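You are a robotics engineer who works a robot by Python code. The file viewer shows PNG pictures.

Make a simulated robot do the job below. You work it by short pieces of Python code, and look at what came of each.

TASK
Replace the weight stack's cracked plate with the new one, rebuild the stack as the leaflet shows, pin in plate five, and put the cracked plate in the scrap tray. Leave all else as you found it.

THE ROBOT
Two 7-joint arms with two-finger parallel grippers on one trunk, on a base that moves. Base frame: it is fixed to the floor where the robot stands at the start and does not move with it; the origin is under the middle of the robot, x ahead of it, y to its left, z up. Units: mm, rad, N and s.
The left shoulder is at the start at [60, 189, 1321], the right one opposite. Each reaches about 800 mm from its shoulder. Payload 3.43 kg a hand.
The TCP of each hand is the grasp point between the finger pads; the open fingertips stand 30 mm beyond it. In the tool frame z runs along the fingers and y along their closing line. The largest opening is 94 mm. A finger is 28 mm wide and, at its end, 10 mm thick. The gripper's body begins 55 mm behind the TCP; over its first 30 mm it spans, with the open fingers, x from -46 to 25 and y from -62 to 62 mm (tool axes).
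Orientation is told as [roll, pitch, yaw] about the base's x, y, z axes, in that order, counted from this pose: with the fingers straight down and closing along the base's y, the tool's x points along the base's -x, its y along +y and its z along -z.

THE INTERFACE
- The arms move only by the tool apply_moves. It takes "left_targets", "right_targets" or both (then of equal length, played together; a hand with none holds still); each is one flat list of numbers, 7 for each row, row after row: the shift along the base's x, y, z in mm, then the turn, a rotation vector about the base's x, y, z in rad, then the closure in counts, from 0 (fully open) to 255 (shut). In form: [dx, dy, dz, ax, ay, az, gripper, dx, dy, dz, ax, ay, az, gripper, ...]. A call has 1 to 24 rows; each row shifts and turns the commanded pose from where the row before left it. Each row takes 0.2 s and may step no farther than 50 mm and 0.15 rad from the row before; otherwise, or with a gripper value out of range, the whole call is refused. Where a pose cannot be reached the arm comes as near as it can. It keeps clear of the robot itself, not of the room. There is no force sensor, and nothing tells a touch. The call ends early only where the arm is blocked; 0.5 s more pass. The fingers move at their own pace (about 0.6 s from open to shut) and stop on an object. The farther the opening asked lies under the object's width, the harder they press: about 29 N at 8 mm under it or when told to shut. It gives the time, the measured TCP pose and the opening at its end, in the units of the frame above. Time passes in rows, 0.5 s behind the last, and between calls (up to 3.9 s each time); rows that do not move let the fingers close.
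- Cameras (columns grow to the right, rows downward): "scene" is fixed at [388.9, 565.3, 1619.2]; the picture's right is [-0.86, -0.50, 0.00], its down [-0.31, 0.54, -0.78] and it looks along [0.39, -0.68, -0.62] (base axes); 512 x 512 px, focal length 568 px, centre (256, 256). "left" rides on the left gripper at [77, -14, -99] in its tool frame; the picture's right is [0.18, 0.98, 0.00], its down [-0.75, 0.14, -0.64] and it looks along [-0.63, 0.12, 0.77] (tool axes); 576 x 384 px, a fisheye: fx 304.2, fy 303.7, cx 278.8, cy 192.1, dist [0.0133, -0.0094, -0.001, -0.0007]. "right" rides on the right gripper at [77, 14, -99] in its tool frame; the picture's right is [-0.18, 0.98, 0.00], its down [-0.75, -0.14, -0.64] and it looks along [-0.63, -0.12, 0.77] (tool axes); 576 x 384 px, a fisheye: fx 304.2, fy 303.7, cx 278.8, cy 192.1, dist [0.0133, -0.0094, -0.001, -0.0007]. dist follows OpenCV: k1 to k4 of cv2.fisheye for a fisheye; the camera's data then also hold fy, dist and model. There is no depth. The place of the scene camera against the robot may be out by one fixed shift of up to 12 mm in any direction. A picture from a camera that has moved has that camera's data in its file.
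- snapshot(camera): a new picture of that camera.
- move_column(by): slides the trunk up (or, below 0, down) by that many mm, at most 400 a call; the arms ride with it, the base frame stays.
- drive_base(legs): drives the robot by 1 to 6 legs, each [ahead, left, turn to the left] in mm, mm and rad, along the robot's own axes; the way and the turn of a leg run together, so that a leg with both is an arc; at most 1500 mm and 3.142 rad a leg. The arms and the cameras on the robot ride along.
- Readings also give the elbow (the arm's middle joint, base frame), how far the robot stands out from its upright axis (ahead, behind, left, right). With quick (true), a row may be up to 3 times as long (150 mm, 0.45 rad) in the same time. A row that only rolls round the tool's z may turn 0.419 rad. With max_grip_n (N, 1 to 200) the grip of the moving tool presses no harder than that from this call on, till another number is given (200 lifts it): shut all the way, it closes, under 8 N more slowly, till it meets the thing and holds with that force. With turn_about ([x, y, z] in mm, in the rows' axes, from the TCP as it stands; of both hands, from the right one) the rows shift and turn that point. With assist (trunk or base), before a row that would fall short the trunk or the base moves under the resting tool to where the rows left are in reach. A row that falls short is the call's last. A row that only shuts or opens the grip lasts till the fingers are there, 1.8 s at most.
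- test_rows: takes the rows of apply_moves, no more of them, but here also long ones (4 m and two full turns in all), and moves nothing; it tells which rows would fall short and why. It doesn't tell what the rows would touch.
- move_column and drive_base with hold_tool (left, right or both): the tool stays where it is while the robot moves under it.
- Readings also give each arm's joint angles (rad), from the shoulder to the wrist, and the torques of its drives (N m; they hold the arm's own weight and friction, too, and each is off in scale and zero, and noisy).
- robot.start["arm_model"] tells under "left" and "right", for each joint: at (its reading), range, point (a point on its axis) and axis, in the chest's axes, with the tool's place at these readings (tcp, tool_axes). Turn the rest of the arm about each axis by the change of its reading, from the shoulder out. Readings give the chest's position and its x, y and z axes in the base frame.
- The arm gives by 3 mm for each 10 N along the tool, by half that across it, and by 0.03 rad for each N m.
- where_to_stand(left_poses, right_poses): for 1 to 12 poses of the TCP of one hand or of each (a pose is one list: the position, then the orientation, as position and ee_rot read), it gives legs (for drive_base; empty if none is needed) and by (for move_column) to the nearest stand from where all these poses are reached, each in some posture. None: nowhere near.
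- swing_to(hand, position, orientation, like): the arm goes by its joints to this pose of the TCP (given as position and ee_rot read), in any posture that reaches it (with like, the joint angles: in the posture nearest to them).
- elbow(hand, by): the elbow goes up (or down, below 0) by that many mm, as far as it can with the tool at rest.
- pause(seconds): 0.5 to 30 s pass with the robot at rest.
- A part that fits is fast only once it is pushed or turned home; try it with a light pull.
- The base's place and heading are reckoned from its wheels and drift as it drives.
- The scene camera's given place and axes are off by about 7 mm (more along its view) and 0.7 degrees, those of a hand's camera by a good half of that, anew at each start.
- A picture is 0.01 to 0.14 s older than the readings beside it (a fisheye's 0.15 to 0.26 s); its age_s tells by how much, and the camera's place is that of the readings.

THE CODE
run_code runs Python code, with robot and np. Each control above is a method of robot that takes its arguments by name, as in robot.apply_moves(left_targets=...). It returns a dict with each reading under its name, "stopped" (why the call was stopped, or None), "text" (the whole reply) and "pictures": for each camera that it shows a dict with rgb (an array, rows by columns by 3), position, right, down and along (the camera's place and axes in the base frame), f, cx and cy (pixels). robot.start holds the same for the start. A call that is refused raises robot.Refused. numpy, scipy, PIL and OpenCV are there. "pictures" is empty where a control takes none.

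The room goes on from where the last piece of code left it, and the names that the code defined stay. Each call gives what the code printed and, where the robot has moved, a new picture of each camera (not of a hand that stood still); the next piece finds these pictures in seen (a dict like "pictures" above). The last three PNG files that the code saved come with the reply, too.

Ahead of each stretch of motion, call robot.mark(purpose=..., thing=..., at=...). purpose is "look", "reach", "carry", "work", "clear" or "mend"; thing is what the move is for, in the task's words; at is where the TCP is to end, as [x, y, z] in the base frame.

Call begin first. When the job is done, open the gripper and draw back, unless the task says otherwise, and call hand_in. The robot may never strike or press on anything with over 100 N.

Request:
begin()

```text
The code runs in /workdir/runs/start0.
clock: 0.0
left_position: [407.2, 75.1, 1259.8]
left_ee_rot: [0.0, 0.001, 0.0]
left_grip_width: 94.0
left_joint angles: [-0.314, 0.284, 0.068, 1.902, 0.0, 0.887, 0.314]
left_joint torques: [-0.44, -9.91, -7.68, -4.96, 0.04, -0.06, 0.03]
left_elbow: [181.7, 149.0, 1609.7]
right_position: [313.9, -271.7, 1305.9]
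right_ee_rot: [0.001, 0.002, 0.002]
right_grip_width: 94.1
right_joint angles: [0.311, -0.065, 0.059, 2.187, 0.0, 0.96, -0.311]
right_joint torques: [0.3, -5.87, -6.2, -5.39, 0.06, 0.09, 0.0]
right_elbow: [85.1, -193.8, 1636.7]
trunk travel left (down, up): [-893.0, 97.0]
robot x, y, heading: [-0.1, 0.8, -0.001]
stands out: [457.0, 230.0, 271.0, 332.0]
chest position: [0.9, -0.6, 1320.8]
chest axes: [[1.0, 0.0, -0.0009], [0.0, 1.0, 0.0005], [0.0009, -0.0005, 1.0]]
at 0 s; pictures: scene, right, left
```

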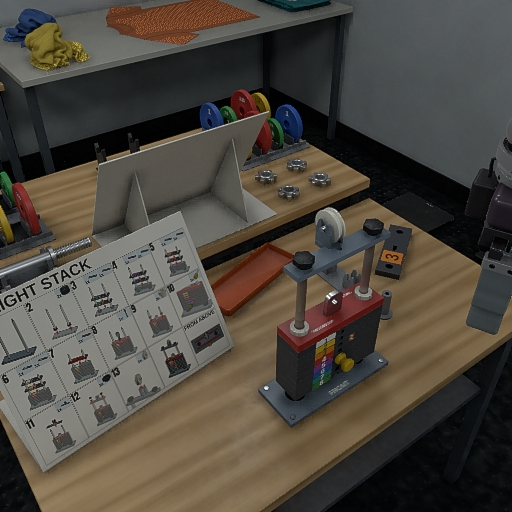

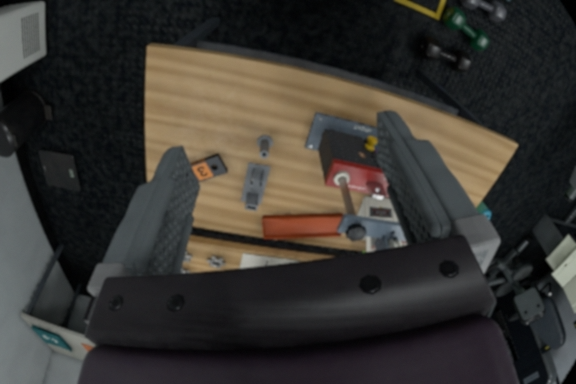

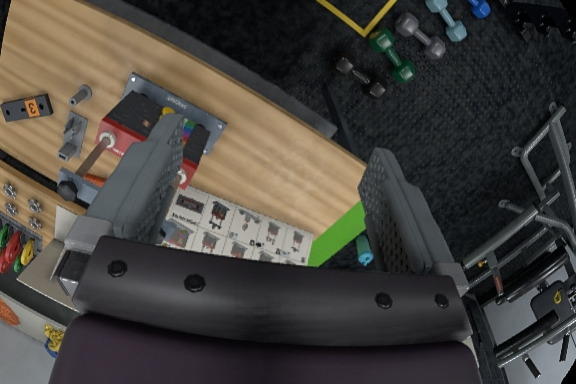

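```python
from PIL import Image
import cv2, os
print(os.getcwd(), os.listdir('.'))
print(robot.start.keys())
P=robot.start['pictures']
for k,v in P.items():
    print(k,{a:(b if a!='rgb' else b.shape) for a,b in v.items()})
print(robot.start['arm_model'])
def crop(img,box,s,name):
    im=Image.fromarray(img).crop(box)
    im=im.resize((int(im.width*s),int(im.height*s)),Image.LANCZOS)
    im.save(name)
sc=P['scene']['rgb']
crop(sc,(0,200,250,480),4.5,'a.png')
crop(sc,(240,190,430,440),5,'b.png')
```

```text
/workdir/runs/start0 ['now.json', '.link', '.new', '.mark', '.shown', 'printed.txt', 'pics']
dict_keys(['stopped', 'text', 'clock', 'left_position', 'left_ee_rot', 'left_grip_width', 'left_joint angles', 'left_joint torques', 'left_elbow', 'right_position', 'right_ee_rot', 'right_grip_width', 'right_joint angles', 'right_joint torques', 'right_elbow', 'trunk travel left (down, up)', 'robot x, y, heading', 'stands out', 'chest position', 'chest axes', 'pictures', 'arm_model'])
scene {'position': array([ 388.9,  565.3, 1619.2]), 'right': array([-0.865 , -0.5018,  0.    ]), 'down': array([-0.3123,  0.5383, -0.7828]), 'along': array([ 0.3928, -0.6771, -0.6223]), 'f': 567.7, 'cx': 256.0, 'cy': 256.0, 'age_s': 0.089, 'rgb': (512, 512, 3)}
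right {'position': array([ 236.5, -256. , 1404.9]), 'right': array([1.835e-01, 9.830e-01, 3.000e-04]), 'down': array([ 0.7538, -0.1409,  0.6419]), 'along': array([ 0.6309, -0.1176, -0.7668]), 'f': 304.2, 'cx': 278.8, 'cy': 192.1, 'fy': 303.7, 'dist': array([ 0.0133, -0.0094, -0.001 , -0.0007]), 'model': 'fisheye', 'age_s': 0.173, 'rgb': (384, 576, 3)}
left {'position': array([ 330.8,   60.7, 1360.3]), 'right': array([-0.184 ,  0.9829,  0.    ]), 'down': array([0.7536, 0.141 , 0.6421]), 'along': array([ 0.6311,  0.1182, -0.7666]), 'f': 304.2, 'cx': 278.8, 'cy': 192.1, 'fy': 303.7, 'dist': array([ 0.0133, -0.0094, -0.001 , -0.0007]), 'model': 'fisheye', 'age_s': 0.2, 'rgb': (384, 576, 3)}
{'left': {'at': [-0.31451, 0.28449, 0.06842, 1.90154, -0.00017, 0.88715, 0.31451], 'range': [[-2.25147, 2.25147], [-0.31416, 2.70526], [-0.45379, 1.65806], [0.03491, 2.56563], [-2.86234, 2.86234], [-2.00713, 0.95993], [-3.00197, 3.00197]], 'point': [[58.9, 189.4, -99.6], [58.8, 189.4, 0.4], [101.0, 175.7, 152.8], [184.0, 148.8, 289.9], [268.7, 121.2, 262.2], [404.4, 77.1, 146.1], [404.4, 77.0, 76.1]], 'axis': [[-0.0009, 0.0005, 1.0], [0.3093, 0.951, -0.0002], [0.3093, 0.951, -0.0002], [0.3093, 0.951, -0.0002], [-0.7378, 0.2401, 0.6309], [0.3094, 0.9509, -0.0001], [-0.0009, 0.0004, 1.0]], 'slides': [False, False, False, False, False, False, False], 'tcp': [404.5, 77.0, -58.9], 'tool_axes': [[-1.0, 0.0001, -0.0009], [0.0001, 1.0, -0.0004], [0.0009, -0.0004, -1.0]]}, 'right': {'at': [0.30997, -0.06493, 0.05969, 2.18707, -0.00017, 0.95993, -0.30997], 'range': [[-2.25147, 2.25147], [-0.31416, 2.70526], [-0.45379, 1.65806], [0.03491, 2.56563], [-2.86234, 2.86234], [-2.00713, 0.95993], [-3.00197, 3.00197]], 'point': [[58.9, -188.3, -99.5], [58.8, -188.2, 0.5], [48.8, -185.0, 159.0], [80.9, -195.2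, 317.9], [167.4, -223.0, 296.8], [310.9, -269.0, 191.4], [311.0, -269.0, 121.4]], 'axis': [[0.0009, -0.0005, -1.0], [0.3051, 0.9523, -0.0002], [0.3051, 0.9523, -0.0002], [0.3051, 0.9523, -0.0002], [0.7806, -0.2502, -0.5727], [0.305, 0.9523, -0.0002], [0.0008, -0.0005, -1.0]], 'slides': [False, False, False, False, False, False, False], 'tcp': [311.1, -269.1, -13.6], 'tool_axes': [[-1.0, 0.0, -0.0008], [0.0, 1.0, -0.0005], [0.0008, -0.0005, -1.0]]}}
at 0 s; pictures: a.png, b.png
```

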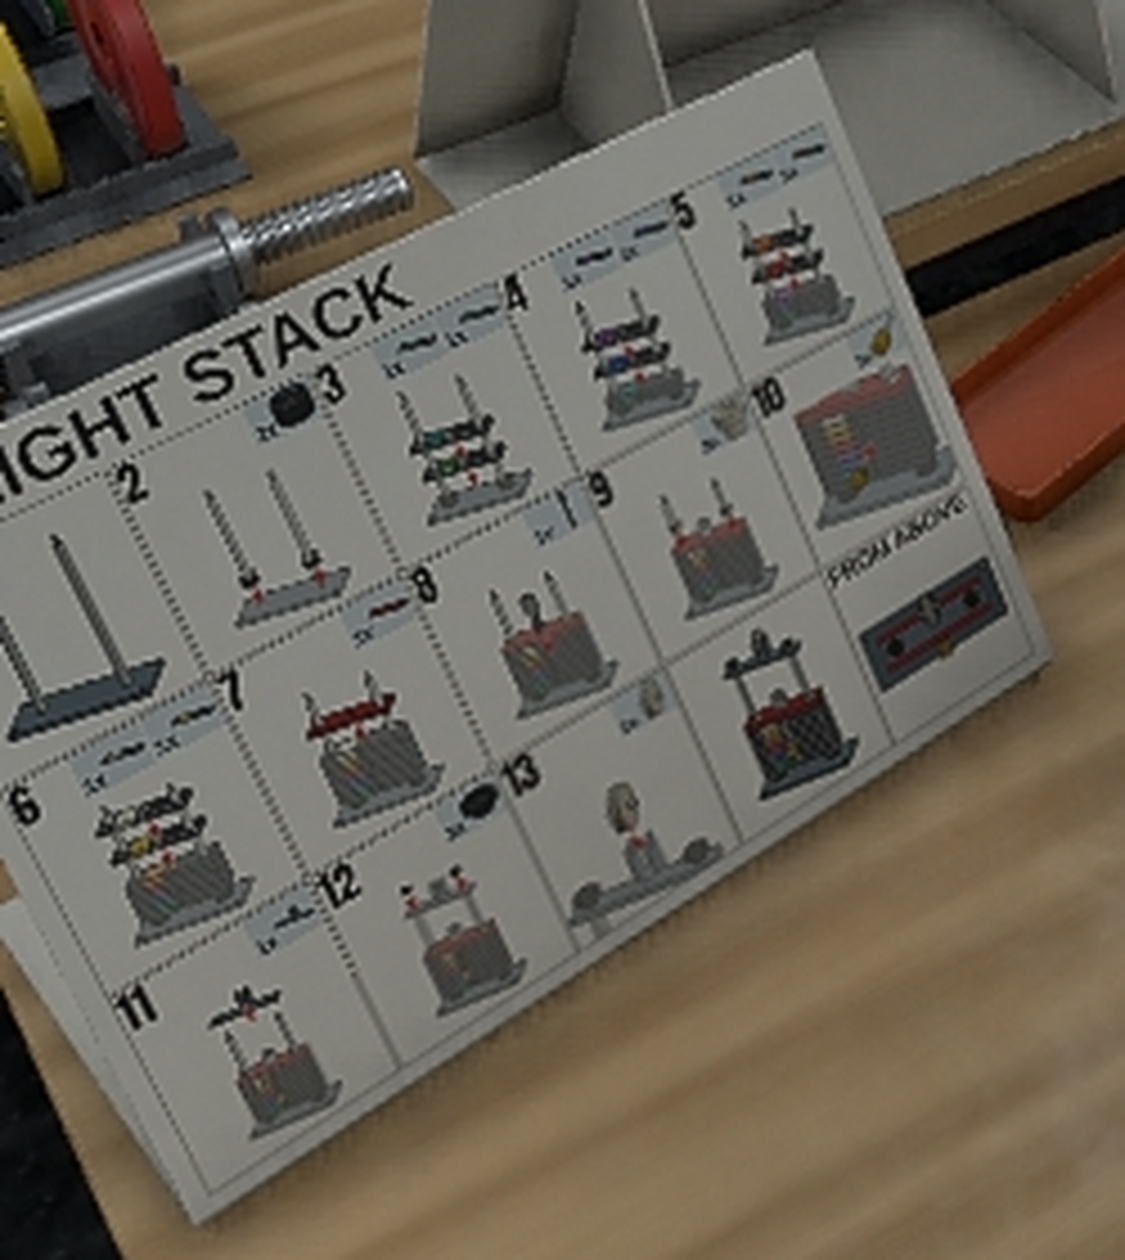

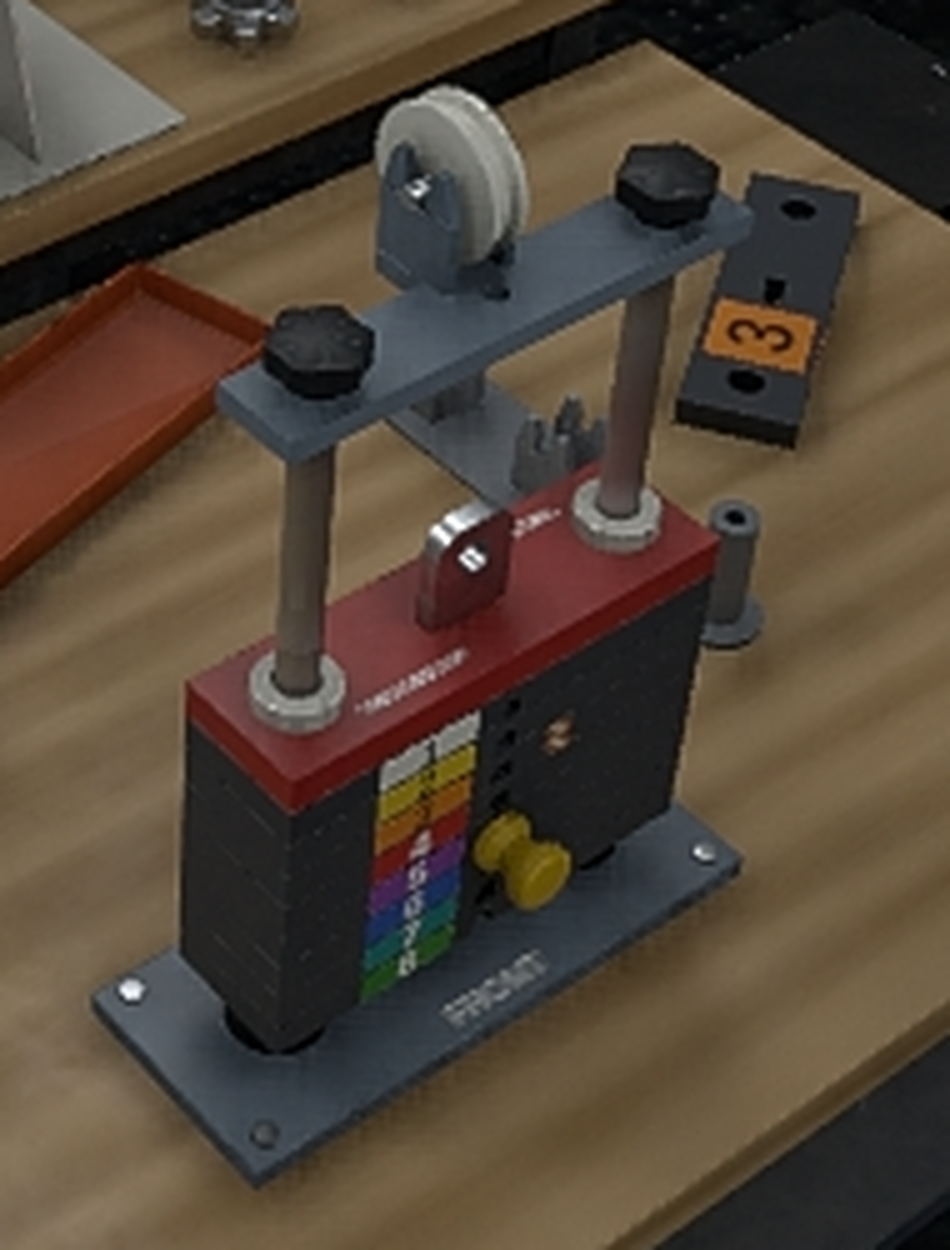

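```python
def snap(cam,n=1):
    ims=[]
    for i in range(n):
        r=robot.snapshot(camera=cam)
        p=r['pictures'][cam]
        ims.append(p['rgb'].astype(float))
    p=dict(p); p['rgb']=np.clip(np.mean(ims,0)+.5,0,255).astype(np.uint8)
    return p
S0=snap('scene',8); L0=snap('left',6); R0=snap('right',6)
print(robot.snapshot(camera='scene')['text'])
crop(L0['rgb'],(0,50,330,280),4,'a.png')
crop(R0['rgb'],(140,90,440,280),4.5,'b.png')
crop(S0['rgb'],(0,200,250,480),5,'c.png')
```

```text
taken
at 0 s; pictures: a.png, b.png, c.png
```

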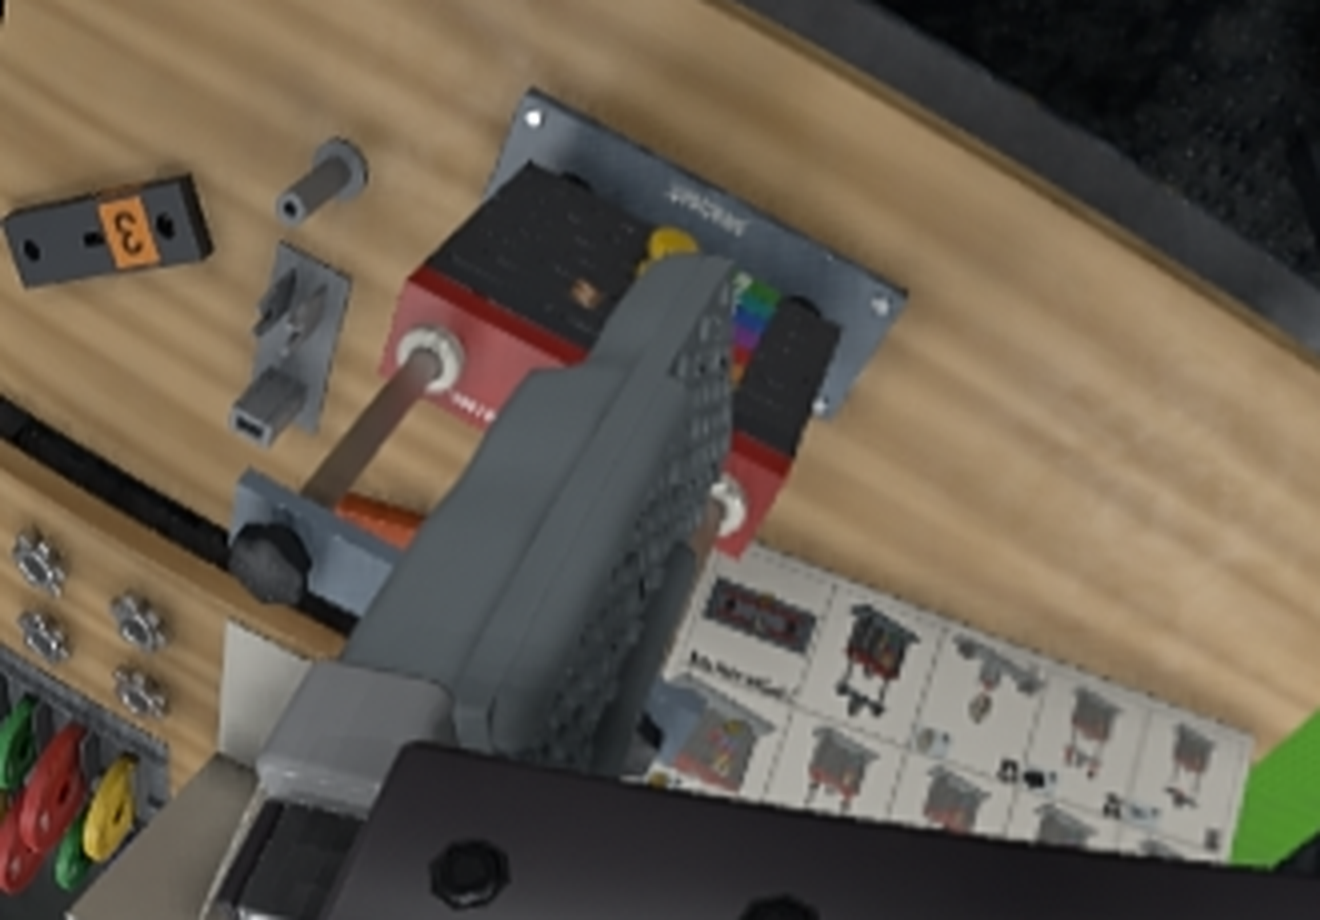

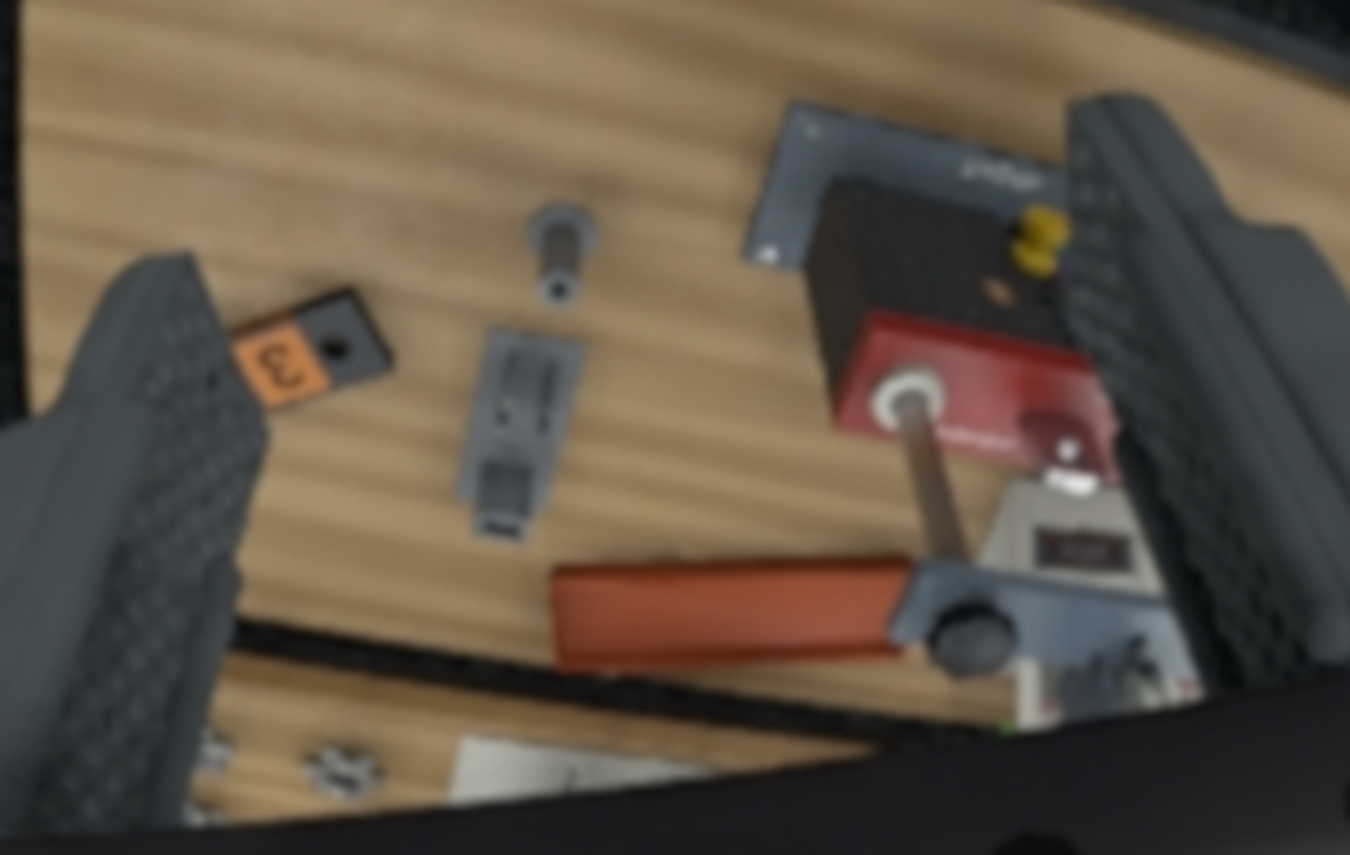

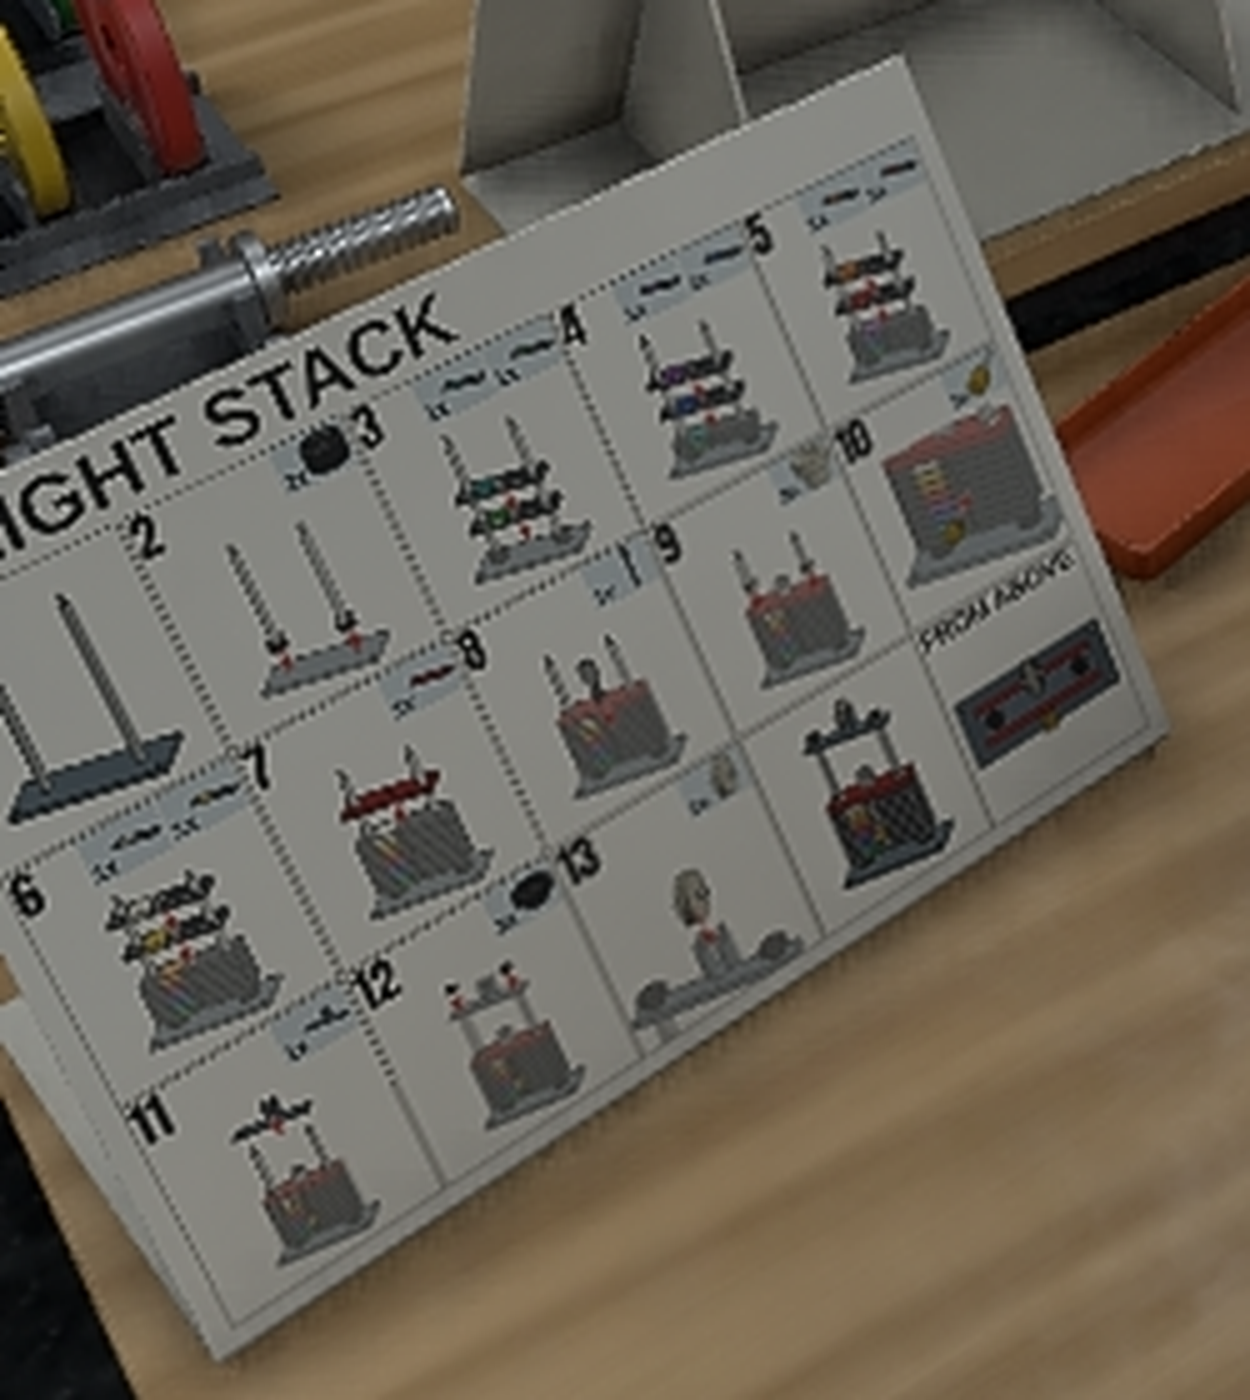

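```python
from scipy.spatial.transform import Rotation as Rot
from scipy.optimize import least_squares
np.set_printoptions(precision=2,suppress=True,linewidth=160)
def camR(c): return np.array([c['right'],c['down'],c['along']],float)
def proj(c,X):
    X=np.atleast_2d(np.array(X,float))
    q=(X-np.array(c['position']))@camR(c).T
    if c.get('model')=='fisheye':
        r=np.hypot(q[:,0],q[:,1]); th=np.arctan2(r,q[:,2]); k=c['dist']
        td=th*(1+k[0]*th**2+k[1]*th**4+k[2]*th**6+k[3]*th**8)
        s=td/np.maximum(r,1e-9)
        return np.c_[c['f']*q[:,0]*s+c['cx'],c['fy']*q[:,1]*s+c['cy']]
    return np.c_[c['f']*q[:,0]/q[:,2]+c['cx'],c['f']*q[:,1]/q[:,2]+c['cy']]
def ray(c,uv):
    u,v=uv
    if c.get('model')=='fisheye':
        x=(u-c['cx'])/c['f']; y=(v-c['cy'])/c['fy']; td=np.hypot(x,y); th=td; k=c['dist']
        for i in range(20):
            th=td/(1+k[0]*th**2+k[1]*th**4+k[2]*th**6+k[3]*th**8)
        d=np.array([np.sin(th)*x/max(td,1e-9),np.sin(th)*y/max(td,1e-9),np.cos(th)])
    else:
        d=np.array([(u-c['cx'])/c['f'],(v-c['cy'])/c['f'],1]); d/=np.linalg.norm(d)
    d=camR(c).T@d
    return d/np.linalg.norm(d)
def tri(obs):
    A=np.zeros((3,3));b=np.zeros(3)
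    for c,uv in obs:
        d=ray(c,uv);M=np.eye(3)-np.outer(d,d);A+=M;b+=M@np.array(c['position'])
    X=np.linalg.solve(A,b)
    return X,[np.round(proj(c,X)[0]-uv,1) for c,uv in obs]
def onz(c,uv,z):
    d=ray(c,uv);p=np.array(c['position']);return p+d*(z-p[2])/d[2]
from PIL import ImageDraw
def zoom(c,box,s,name,pts=None,step=10,gain=1.0,lines=None,gamma=1.0):
    a=c['rgb'].astype(float)/255
    a=np.clip((a*gain)**gamma,0,1)*255
    im=Image.fromarray(a.astype(np.uint8)).crop(box)
    im=im.resize((int(im.width*s),int(im.height*s)),Image.BICUBIC)
    d=ImageDraw.Draw(im)
    T=lambda u,v:((u+.5-box[0])*s,(v+.5-box[1])*s)
    if step:
        for u in range(-(-box[0]//step)*step,box[2],step):
            x=T(u,0)[0]; d.line([(x,0),(x,8)],fill=(255,255,0)); d.text((x+2,8),str(u),fill=(255,255,0))
            for v in range(-(-box[1]//step)*step,box[3],step):
                y=T(0,v)[1]; d.rectangle([x-.5,y-.5,x+.5,y+.5],fill=(0,255,255))
        for v in range(-(-box[1]//step)*step,box[3],step):
            y=T(0,v)[1]; d.line([(0,y),(8,y)],fill=(255,255,0)); d.text((10,y-5),str(v),fill=(255,255,0))
    if pts is not None:
        for u,v in proj(c,pts):
            x,y=T(u,v); d.line([(x-4,y),(x+4,y)],fill=(255,0,255)); d.line([(x,y-4),(x,y+4)],fill=(255,0,255))
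    if lines is not None:
        for l in lines:
            l=np.array(l,float)
            if len(l)<12:
                l=np.concatenate([np.linspace(l[i],l[i+1],8) for i in range(len(l)-1)])
            d.line([T(u,v) for u,v in proj(c,l)],fill=(0,255,0))
    im.save(name)
sB=lambda x,y:(x/5+240-.5,y/5+190-.5)
lA=lambda x,y:(x/4-.5,y/4+50-.5)
rB=lambda x,y:(x/4.5+140-.5,y/4.5+90-.5)
pts={
'base FR corner':[(S0,sB(742,860)),(L0,lA(531,88)),(R0,rB(793,100))],
'base FL corner':[(S0,sB(255,1178)),(L0,lA(908,293))],
'bolt FR':[(S0,sB(704,852)),(L0,lA(533,118)),(R0,rB(808,127))],
'bolt FL':[(S0,sB(264,1134)),(L0,lA(880,303))],
'bolt BL':[(S0,sB(131,990)),(L0,lA(821,406))],
'red FR top':[(S0,sB(719,540)),(L0,lA(412,279)),(R0,rB(873,328))],
'red FL top':[(S0,sB(291,783)),(L0,lA(789,472))],
'red BL top':[(S0,sB(188,683)),(L0,lA(738,558))],
'knob R':[(S0,sB(668,170)),(L0,lA(262,568)),(R0,rB(975,645))],
'pinholder top':[(S0,sB(735,517)),(L0,lA(290,208)),(R0,rB(559,290))],
'new hole 1':[(S0,sB(747,380)),(L0,lA(166,226)),(R0,rB(336,349))],
'new hole 2':[(S0,sB(799,208)),(L0,lA(32,250))],
'pin knob':[(S0,sB(543,878)),(L0,lA(673,243)),(R0,rB(1043,222))],
'crack':[(S0,sB(560,735)),(L0,lA(586,293)),(R0,rB(998,291))],
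'bar FR':[(S0,sB(752,210)),(L0,lA(242,484)),(R0,rB(918,570))],
'stemholder':[(L0,lA(252,425)),(R0,rB(503,527))],
'table corner':[(S0,(369,198)),(R0,(146,226))],
}
for k,o in pts.items(): print(k,*tri(o))
```

```text
base FR corner [ 548.29 -223.28  748.8 ] [array([-3.3, -2.2]), array([-0.5, -3.1]), array([ 1. , -0.5])]
base FL corner [646.76   4.86 750.59] [array([-2.2, -3.6]), array([ 1.6, -2.8])]
bolt FR [ 563.12 -218.14  753.15] [array([-3.3, -3.2]), array([ 0.4, -3.5]), array([ 0.7, -0.5])]
bolt FL [650.91  -9.12 757.99] [array([-2.3, -3.9]), array([ 1.8, -3.1])]
bolt BL [721.45 -37.84 763.79] [array([-1.8, -3.7]), array([ 1.7, -2.8])]
red FR top [ 577.81 -208.8   921.22] [array([-3.6, -2.6]), array([-1.2, -3.5]), array([ 1.5, -1.1])]
red FL top [654.05 -24.53 924.38] [array([-1.3, -3. ]), array([ 1.6, -2.5])]
red BL top [704.92 -47.01 927.28] [array([-1.2, -3.7]), array([ 2. , -2.9])]
knob R [ 610.67 -196.8  1080.18] [array([-1.8, -2.3]), array([-0.3, -3.1]), array([ 1.1, -0.4])]
pinholder top [ 607.65 -358.85  802.57] [array([-2.7, -2.7]), array([-0.3, -2.5]), array([ 0.9, -1.2])]
new hole 1 [ 647.3  -501.78  760.47] [array([-2.5, -2.4]), array([-0.7, -1.9]), array([ 1. , -1.4])]
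new hole 2 [ 656.83 -608.18  789.19] [array([-0.2, -1.4]), array([ 0.9, -0.9])]
pin knob [ 594.72 -110.61  827.49] [array([-3.4, -3.6]), array([ 0.3, -3.5]), array([ 0.9, -0.9])]
crack [ 605.78 -142.78  866.84] [array([-3.3, -3.5]), array([ 0.1, -3.8]), array([ 1.1, -0.7])]
bar FR [ 586.94 -212.85 1062.06] [array([-3.1, -2.1]), array([-1.7, -4.2]), array([ 1.9, -0.4])]
stemholder [ 779.85 -434.33  791.37] [array([ 0.1, -0.3]), array([-0. ,  0.3])]
table corner [ 810.59 -795.63  753.1 ] [array([-1.9, -7. ]), array([ 1.8, -6.1])]
at 0 s; pictures: none, as the robot has not moved
```

```python
zoom(S0,(255,200,405,435),6,'a.png',gain=1.3)
zoom(S0,(180,180,512,512),3.5,'b.png',step=20,gain=1.3)
zoom(S0,(440,110,512,345),5,'c.png',step=20,gain=1.6)
for k,uv in {'tray a':(268,242),'tray b':(294,255),'tray c':(228,316),'tabR back':(369,198),'tab front1':(512,335),'tab front2':(265,512),'leaf r':(233,349),'leaf l':(44,472),'tab left':(0,420),'tab left2':(42,512)}.items():
    print(k,onz(S0,uv,750))
for k,uv in {'FR':(148,43),'BR':(146,226),'FL':(517,145),'front mid':(330,72),'tray1':(263,217),'tray2':(264,238),'tray3':(343,214)}.items():
    print(k,onz(R0,uv,750))
```

```text
tray a [ 939.85 -445.14  750.  ]
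tray b [ 858.48 -430.89  750.  ]
tray c [ 885.07 -168.81  750.  ]
tabR back [ 793.64 -768.14  750.  ]
tab front1 [ 340.49 -419.49  750.  ]
tab front2 [601.24 171.1  750.  ]
leaf r [825.14 -93.18 750.  ]
leaf l [952.85 296.18 750.  ]
tab left [1098.5   262.76  750.  ]
tab left2 [904.06 346.77 750.  ]
FR [ 298.74 -561.74  750.  ]
BR [ 839.22 -819.59  750.  ]
FL [723.94 398.43 750.  ]
front mid [ 455.43 -181.65  750.  ]
tray1 [ 863.24 -421.46  750.  ]
tray2 [ 957.72 -439.33  750.  ]
tray3 [ 896.68 -180.56  750.  ]
at 0 s; pictures: a.png, b.png, c.png
```

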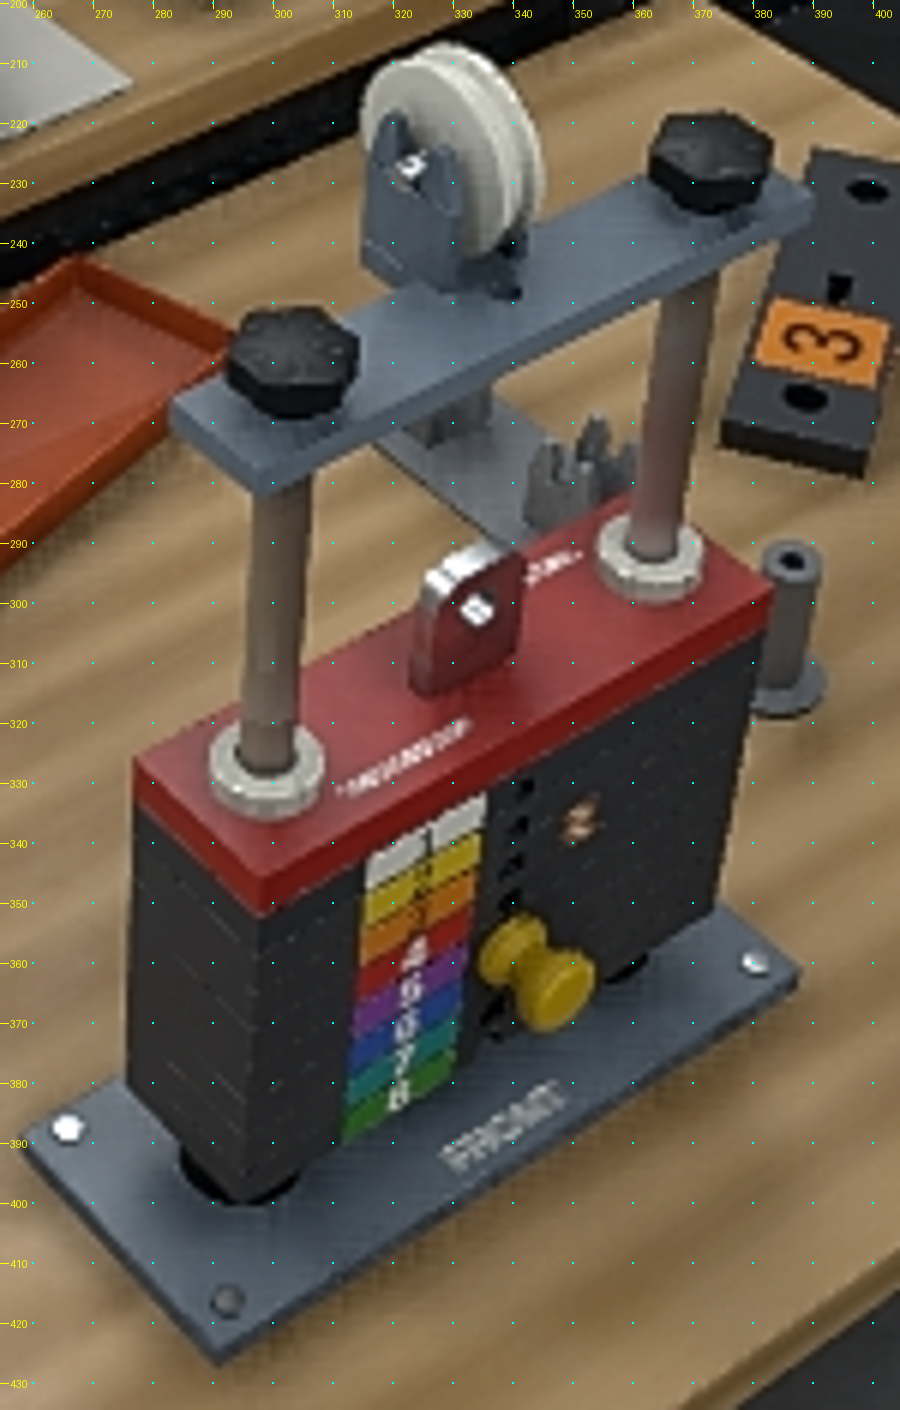

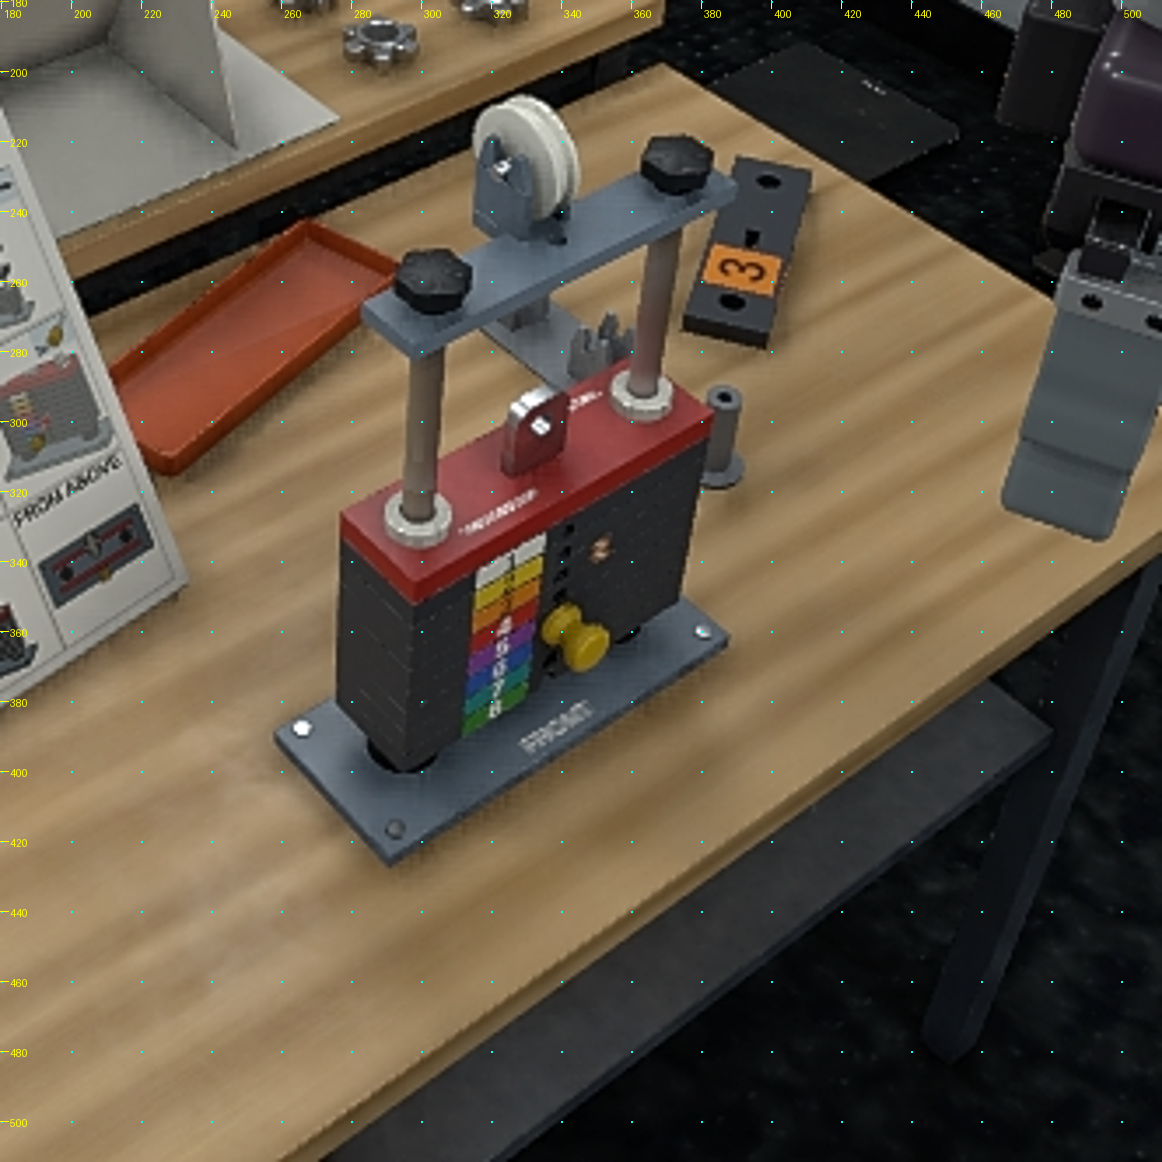

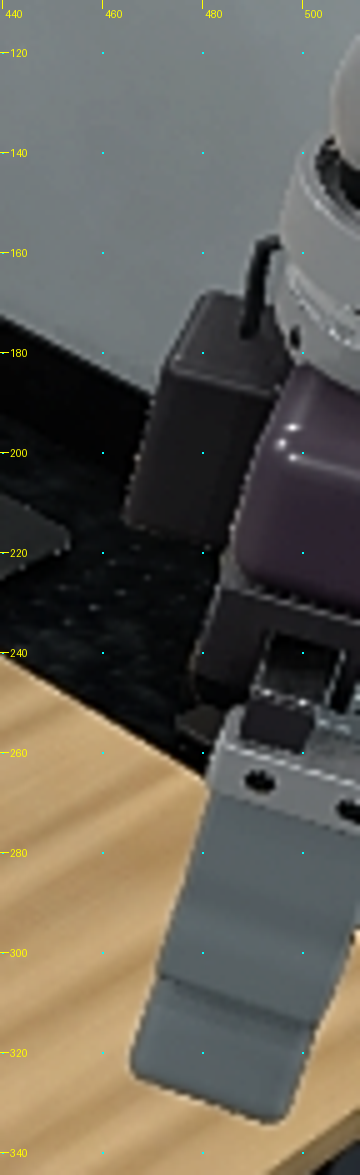

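```python
def corr(c,e):
    c=dict(c); R=camR(c)
    U,_,Vt=np.linalg.svd(R); R=U@Vt
    c['position']=np.array(c['position'])+R.T@e[:3]
    R2=Rot.from_rotvec(e[3:]).as_matrix()@R
    c['right'],c['down'],c['along']=R2
    return c
def W(p,a,b,z):
    t=p['yaw']; return np.array([p['x']+b*np.cos(t)-a*np.sin(t),p['y']+b*np.sin(t)+a*np.cos(t),z])
p0=dict(x=640,y=-122,yaw=-0.4,L=100,Wd=28,zt=925,BL=125,BW=50,zb=755,boL=115,boW=40,zbo=757,rs=75,zk=1080,CL=100,CW=20,zc=1062,zcol=932,zbot=775)
s6=lambda x,y:(x/6+255-.5,y/6+200-.5)
obs=[
(lambda p:W(p,-p['BL'],-p['BW'],p['zb']),[('s',s6(799,969)),('l',lA(531,91)),('r',rB(793,103))]),
(lambda p:W(p,p['BL'],-p['BW'],p['zb']),[('s',s6(218,1352)),('l',lA(908,295))]),
(lambda p:W(p,p['BL'],p['BW'],p['zb']),[('s',s6(19,1135))]),
(lambda p:W(p,-p['BL'],p['BW'],p['zb']),[('r',rB(747,263))]),
(lambda p:W(p,-p['boL'],-p['boW'],p['zbo']),[('s',s6(756,962)),('l',lA(533,118)),('r',rB(808,127))]),
(lambda p:W(p,p['boL'],-p['boW'],p['zbo']),[('s',s6(228,1300)),('l',lA(880,303))]),
(lambda p:W(p,p['boL'],p['boW'],p['zbo']),[('s',s6(68,1128)),('l',lA(821,406))]),
(lambda p:W(p,-p['boL'],p['boW'],p['zbo']),[('r',rB(767,253))]),
(lambda p:W(p,-p['L'],-p['Wd'],p['zt']),[('s',s6(773,589)),('l',lA(412,279)),('r',rB(873,328))]),
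(lambda p:W(p,p['L'],-p['Wd'],p['zt']),[('s',s6(259,879)),('l',lA(789,472))]),
(lambda p:W(p,p['L'],p['Wd'],p['zt']),[('s',s6(134,760)),('l',lA(738,558))]),
(lambda p:W(p,-p['L'],p['Wd'],p['zt']),[('l',lA(380,370)),('r',rB(840,430))]),
(lambda p:W(p,-p['L'],-p['Wd'],p['zbot']),[('s',s6(715,908)),('l',lA(531,163)),('r',rB(829,178))]),
(lambda p:W(p,p['L'],-p['Wd'],p['zbot']),[('l',lA(840,326))]),
(lambda p:W(p,p['L'],p['Wd'],p['zbot']),[('s',s6(126,1087))]),
(lambda p:W(p,-p['rs'],0,p['zcol']),[('s',s6(650,550)),('l',lA(428,364)),('r',rB(908,406))]),
(lambda p:W(p,p['rs'],0,p['zcol']),[('s',s6(267,758))]),
(lambda p:W(p,-p['rs'],0,p['zk']),[('s',s6(712,146)),('l',lA(262,568)),('r',rB(975,645))]),
(lambda p:W(p,p['rs'],0,p['zk']),[('s',s6(294,346))]),
(lambda p:W(p,-p['CL'],-p['CW'],p['zc']),[('s',s6(814,192)),('l',lA(242,484)),('r',rB(918,570))]),
(lambda p:W(p,p['CL'],-p['CW'],p['zc']),[('s',s6(260,474))]),
(lambda p:W(p,p['CL'],p['CW'],p['zc']),[('s',s6(172,402))]),
(lambda p:W(p,-p['CL'],p['CW'],p['zc']),[('r',rB(890,640))]),
]
free=[[('s',sB(735,517)),('l',lA(290,208)),('r',rB(559,290))],[('s',sB(747,380)),('l',lA(166,226)),('r',rB(336,349))],[('s',sB(560,735)),('l',lA(586,293)),('r',rB(998,291))]]
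C0={'s':S0,'l':L0,'r':R0}
keys=list(p0)
def res(v):
    p=dict(zip(keys,v)); e=v[len(keys):]
    C={k:corr(C0[k],e[6*i:6*i+6]) for i,k in enumerate('slr')}
    r=[]
    for f,o in obs:
        for k,uv in o: r+=list((proj(C[k],f(p))[0]-uv)/0.5)
    for o in free:
        X,_=tri([(C[k],uv) for k,uv in o])
        for k,uv in o: r+=list((proj(C[k],X)[0]-uv)/0.5)
    r+=list(e/np.array([7,7,8,.007,.007,.007]+[2.3,2.3,2.3,.004,.004,.004]*2))
    return np.array(r)
sol=least_squares(res,np.r_[list(p0.values()),np.zeros(18)],x_scale='jac')
p1=dict(zip(keys,sol.x)); print({k:round(float(v),3) for k,v in p1.items()}); E=sol.x[len(keys):].reshape(3,6); print(E*[1,1,1,57,57,57]); print(np.std(sol.fun))
C1={k:corr(C0[k],E[i]) for i,k in enumerate('slr')}
def toS(X,p=None):
    p=p or p1; t=p['yaw']; d=np.array(X[:2])-[p['x'],p['y']]
    return np.array([-d[0]*np.sin(t)+d[1]*np.cos(t),d[0]*np.cos(t)+d[1]*np.sin(t),X[2]])
mp={id(S0):'s',id(L0):'l',id(R0):'r'}
for k,o in pts.items():
    X,r=tri([(C1[mp[id(c)]],uv) for c,uv in o]); print(k,toS(X),r)
zt=p1['zb']-6
for k,uv in {'tray a':(268,242),'tray b':(294,255),'tray c':(228,316),'tabR back':(369,198),'tab front1':(512,335),'tab front2':(265,512),'leaf r':(233,349),'leaf l':(44,472),'tab left':(0,420),'tab left2':(42,512)}.items():
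    print(k,toS(onz(C1['s'],uv,zt)))
for k,uv in {'FR':(148,43),'BR':(146,226),'FL':(517,145),'front mid':(330,72),'tray1':(263,217),'tray2':(264,238),'tray3':(343,214)}.items():
    print(k,toS(onz(C1['r'],uv,zt)))
print('robot',toS([0,0,0]), 'scenecam',toS(S0['position']))
```

```text
{'x': 651.245, 'y': -130.368, 'yaw': -0.408, 'L': 99.696, 'Wd': 28.463, 'zt': 914.822, 'BL': 124.253, 'BW': 50.289, 'zb': 743.33, 'boL': 113.485, 'boW': 40.22, 'zbo': 748.089, 'rs': 75.133, 'zk': 1073.249, 'CL': 99.672, 'CW': 17.642, 'zc': 1056.195, 'zcol': 925.105, 'zbot': 772.122}
[[-6.55 -5.07  9.52  0.11  0.27  0.07]
 [ 1.4  -0.91 -0.9  -0.31 -0.19  0.19]
 [-0.59  0.38  0.38 -0.05 -0.03 -0.39]]
0.8458457251587405
base FR corner [-124.59  -51.51  742.18] [array([0.4, 1. ]), array([-0.5,  0.2]), array([0.1, 0.5])]
base FL corner [124.08 -49.08 739.93] [array([0.2, 0.4]), array([-0.2,  0.3])]
bolt FR [-113.95  -39.7   746.28] [array([0.3, 0. ]), array([ 0.4, -0.3]), array([-0.1,  0.5])]
bolt FL [112.7  -39.15 746.7 ] [array([-0., -0.]), array([ 0., -0.])]
bolt BL [114.51  38.93 751.01] [array([-0.1, -0.1]), array([ 0.1, -0.1])]
red FR top [-99.69 -28.34 914.13] [array([-0.4,  0.4]), array([-0.8, -0. ]), array([ 0.3, -0.1])]
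red FL top [ 99.88 -28.35 913.75] [array([0.3, 0.7]), array([-0.4,  0.6])]
red BL top [ 99.5   28.84 915.85] [array([-0.1, -0.3]), array([ 0.2, -0.2])]
knob R [ -75.37   -1.08 1073.92] [array([0.7, 0.1]), array([0.8, 0.3]), array([-0.4,  0.4])]
pinholder top [-227.55   60.41  792.39] [array([0.2, 0. ]), array([0.2, 0.2]), array([-0.1,  0. ])]
new hole 1 [-345.91  156.9   746.68] [array([0.1, 0. ]), array([0. , 0.2]), array([-0. , -0.1])]
new hole 2 [-478.44  244.39  740.44] [array([-0., -0.]), array([ 0., -0.])]
pin knob [ -1.71 -53.63 821.75] [array([-0.1, -0.1]), array([-0. ,  0.1]), array([ 0. , -0.2])]
crack [-27.07 -29.82 860.39] [array([-0.2, -0.2]), array([-0. , -0.3]), array([0.1, 0. ])]
bar FR [ -99.92  -16.76 1055.51] [array([-0.3,  0.5]), array([-0.6, -0.7]), array([0.3, 0.6])]
stemholder [-228.26  241.29  785.52] [array([-0. ,  0.1]), array([-0. , -0.1])]
table corner [-559.76  440.37  729.01] [array([-1.5, -5.4]), array([ 1.3, -4.6])]
tray a [-175.71  413.85  737.33]
tray b [-195.46  332.8   737.33]
tray c [ 57.3  251.9  737.33]
tabR back [-532.47  408.4   737.33]
tab front1 [-394.31 -151.01  737.33]
tab front2 [ 256.68 -148.27  737.33]
leaf r [102.94 165.91 737.33]
leaf l [515.14 127.14 737.33]
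tab left [543.28 275.73 737.33]
tab left2 [542.24  61.45 737.33]
FR [-538.48 -151.2   737.33]
BR [-563.42  455.69  737.33]
FL [ 535.2  -135.18  737.33]
front mid [-119.96 -155.79  737.33]
tray1 [-181.89  321.52  737.33]
tray2 [-160.91  417.01  737.33]
tray3 [ 57.63 257.68 737.33]
robot [-138.83 -649.49    0.  ] scenecam [ 534.39 -516.92 1619.2 ]
at 0 s; pictures: none, as the robot has not moved
```

```python
Rref=np.diag([-1.,1,-1])
def toolR(rpy): return Rot.from_euler('xyz',rpy).as_matrix()@Rref
def toRPY(R): return Rot.from_matrix(R@Rref.T).as_euler('xyz')
st=robot.start
T=np.array(st['left_position']);R=toolR(st['left_ee_rot'])
def box(x0,x1,y0,y1,z0,z1):
    c=lambda i,j,k:[(x0,x1)[i],(y0,y1)[j],(z0,z1)[k]]
    return [np.array([c(0,0,k),c(1,0,k),c(1,1,k),c(0,1,k),c(0,0,k)],float) for k in (0,1)]+[np.array([c(i,j,0),c(i,j,1)],float) for i in (0,1) for j in (0,1)]
ls=[l@R.T+T for l in box(-14,14,47,57,0,30)+box(-46,25,-62,62,-85,-55)+box(-1,1,-1,1,-205,-135)]
zoom(C1['s'],(420,60,512,345),4.5,'a.png',step=20,gain=1.6,lines=ls)
for uv in [(465,214),(473,182),(482,168),(478,240),(486,220),(496,170),(503,140),(466,323),(496,333),(474,254)]:
    d=ray(C1['s'],uv);p=C1['s']['position']
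    print(uv,[ (R.T@(p+d*((T[1]+y)-p[1])/d[1]-T)).round(0) for y in (0,20,55)])
AM=st['arm_model']
def fk(side,q,full=False):
    m=AM[side]; Rr=np.eye(3); t=np.zeros(3); P=[];A=[]
    for i in range(7):
        p=np.array(m['point'][i]);a=np.array(m['axis'][i]);a=a/np.linalg.norm(a)
        P.append(Rr@p+t);A.append(Rr@a)
        Ri=Rot.from_rotvec(a*(q[i]-m['at'][i])).as_matrix()
        t=Rr@(p-Ri@p)+t; Rr=Rr@Ri
    tcp=Rr@np.array(m['tcp'])+t; Rt=Rr@np.array(m['tool_axes']).T
    return (tcp,Rt,np.array(P),np.array(A)) if full else (tcp,Rt)
best=0
for q3 in np.linspace(-.45,.5,20):
  for q4 in np.linspace(.035,.6,12):
    P=fk('left',[0,1,q3,q4,0,0,0],True)[2]; d=np.linalg.norm(P[5]-P[1])
    if d>best: best=d;bq=(q3,q4)
print(best,bq)
print(fk('left',np.zeros(7),True))
```

```text
(465, 214) [array([-47.,   0., -52.]), array([-45.,  20., -65.]), array([-41.,  55., -87.])]
(473, 182) [array([-48.,  -0., -87.]), array([-46.,  20., -99.]), array([ -42.,   55., -118.])]
(482, 168) [array([ -44.,   -0., -103.]), array([ -42.,   20., -114.]), array([ -38.,   55., -132.])]
(478, 240) [array([-30.,   0., -28.]), array([-28.,  20., -42.]), array([-25.,  55., -66.])]
(486, 220) [array([-28.,   0., -52.]), array([-27.,  20., -65.]), array([-24.,  55., -87.])]
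(496, 170) [array([ -32.,    0., -104.]), array([ -31.,   20., -115.]), array([ -28.,   55., -133.])]
(503, 140) [array([ -34.,    0., -133.]), array([ -32.,   20., -142.]), array([ -29.,   55., -159.])]
(466, 323) [array([-17.,   0.,  78.]), array([-16.,  20.,  60.]), array([-14.,  55.,  29.])]
(496, 333) [array([14.,  0., 77.]), array([14., 20., 59.]), array([13., 55., 28.])]
(474, 254) [array([-29.,   0., -11.]), array([-28.,  20., -26.]), array([-25.,  55., -51.])]
593.9766555132428 (np.float64(-0.20000000000000004), np.float64(0.34318181818181814))
(array([ 58.15, 189.82, 793.45]), array([[ 1., -0., -0.],
       [ 0.,  1.,  0.],
       [ 0., -0.,  1.]]), array([[ 58.9 , 189.4 , -99.6 ],
       [ 58.82, 189.4 ,   0.4 ],
       [ 58.64, 189.47, 159.13],
       [ 93.15, 189.62, 317.93],
       [ 58.37, 189.61, 404.49],
       [ 58.27, 189.76, 588.45],
       [ 58.25, 189.71, 658.45]]), array([[-0.,  0.,  1.],
       [-0.,  1., -0.],
       [-0.,  1., -0.],
       [-0.,  1., -0.],
       [ 0., -0., -1.],
       [-0.,  1., -0.],
       [ 0., -0., -1.]]))
at 0 s; pictures: a.png
```

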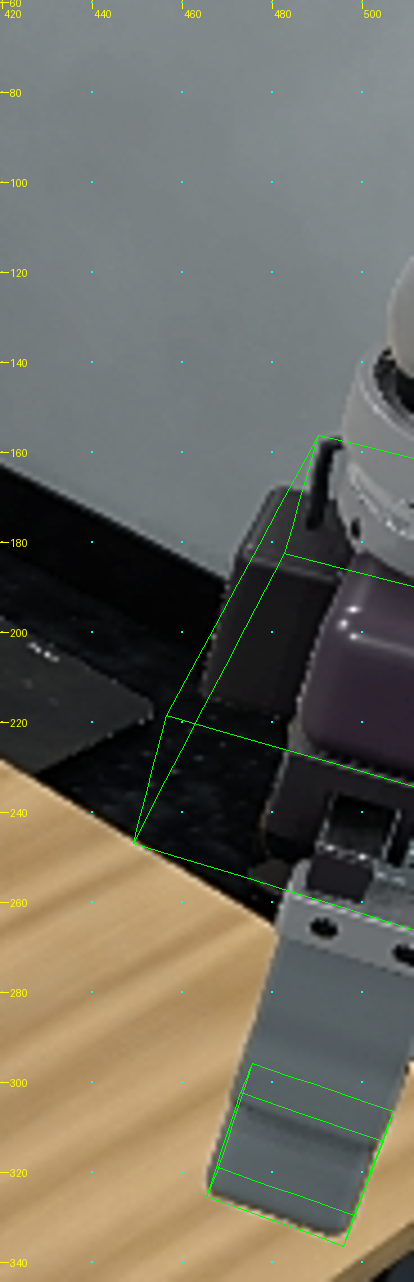

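```python
print('leg foot',toS(onz(C1['s'],(451,483),0)))
for z in (150,200,250,300,400): print(z,toS(onz(C1['s'],(480,390),z)),toS(onz(C1['s'],(327,511),z)), toS(onz(C1['l'],(337,127),z)))
print(tri([(C1['s'],(480,390)),(C1['r'],(199,41))]), toS(tri([(C1['s'],(480,390)),(C1['r'],(199,41))])[0]))
def ik(side,pos,Rt,q0,w=0.01):
    lo,hi=np.array(AM[side]['range']).T
    q0=np.clip(q0,lo+.02,hi-.02)
    def f(q):
        p,Rr=fk(side,q)
        return np.r_[(p-pos),200*Rot.from_matrix(Rr@Rt.T).as_rotvec(),w*(q-q0)]
    s=least_squares(f,q0,bounds=(lo+.01,hi-.01),max_nfev=60)
    return s.x,np.linalg.norm(s.fun[:6])
print(robot.where_to_stand(right_poses=[list(W(p1,-408,198,770))+[0,0,p1['yaw']+1.0],list(W(p1,0,0,1120))+[0,0,p1['yaw']+1.57],list(W(p1,-350,-80,770))+[0,0,p1['yaw']+1.57]])['text'])
print(robot.where_to_stand(right_poses=[list(W(p1,-55,330,780))+[0,0,p1['yaw']+1.3]])['text'])
```

```text
leg foot [-485.21 -112.31    0.  ]
150 [-721.5     2.03  150.  ] [-62.07  -5.59 150.  ] [615.46  -4.57 150.  ]
200 [-678.74  -15.23  200.  ] [-41.78 -22.59 200.  ] [592.04 -19.74 200.  ]
250 [-635.98  -32.49  250.  ] [-21.49 -39.6  250.  ] [568.63 -34.91 250.  ]
300 [-593.21  -49.75  300.  ] [ -1.2 -56.6 300. ] [545.21 -50.08 300.  ]
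400 [-507.69  -84.27  400.  ] [ 39.38 -90.6  400.  ] [498.38 -80.42 400.  ]
(array([ 373.09, -536.38,  428.8 ]), [array([-0., -0.]), array([ 0., -0.])]) [-483.06  -94.16  428.8 ]
legs: [[300.0, -300.0, 0.0]]
by: 0.0
legs: [[375.0, -150.0, 0.0], [0.0, 0.0, 0.262]]
by: -200.0
at 0 s; pictures: scene
```

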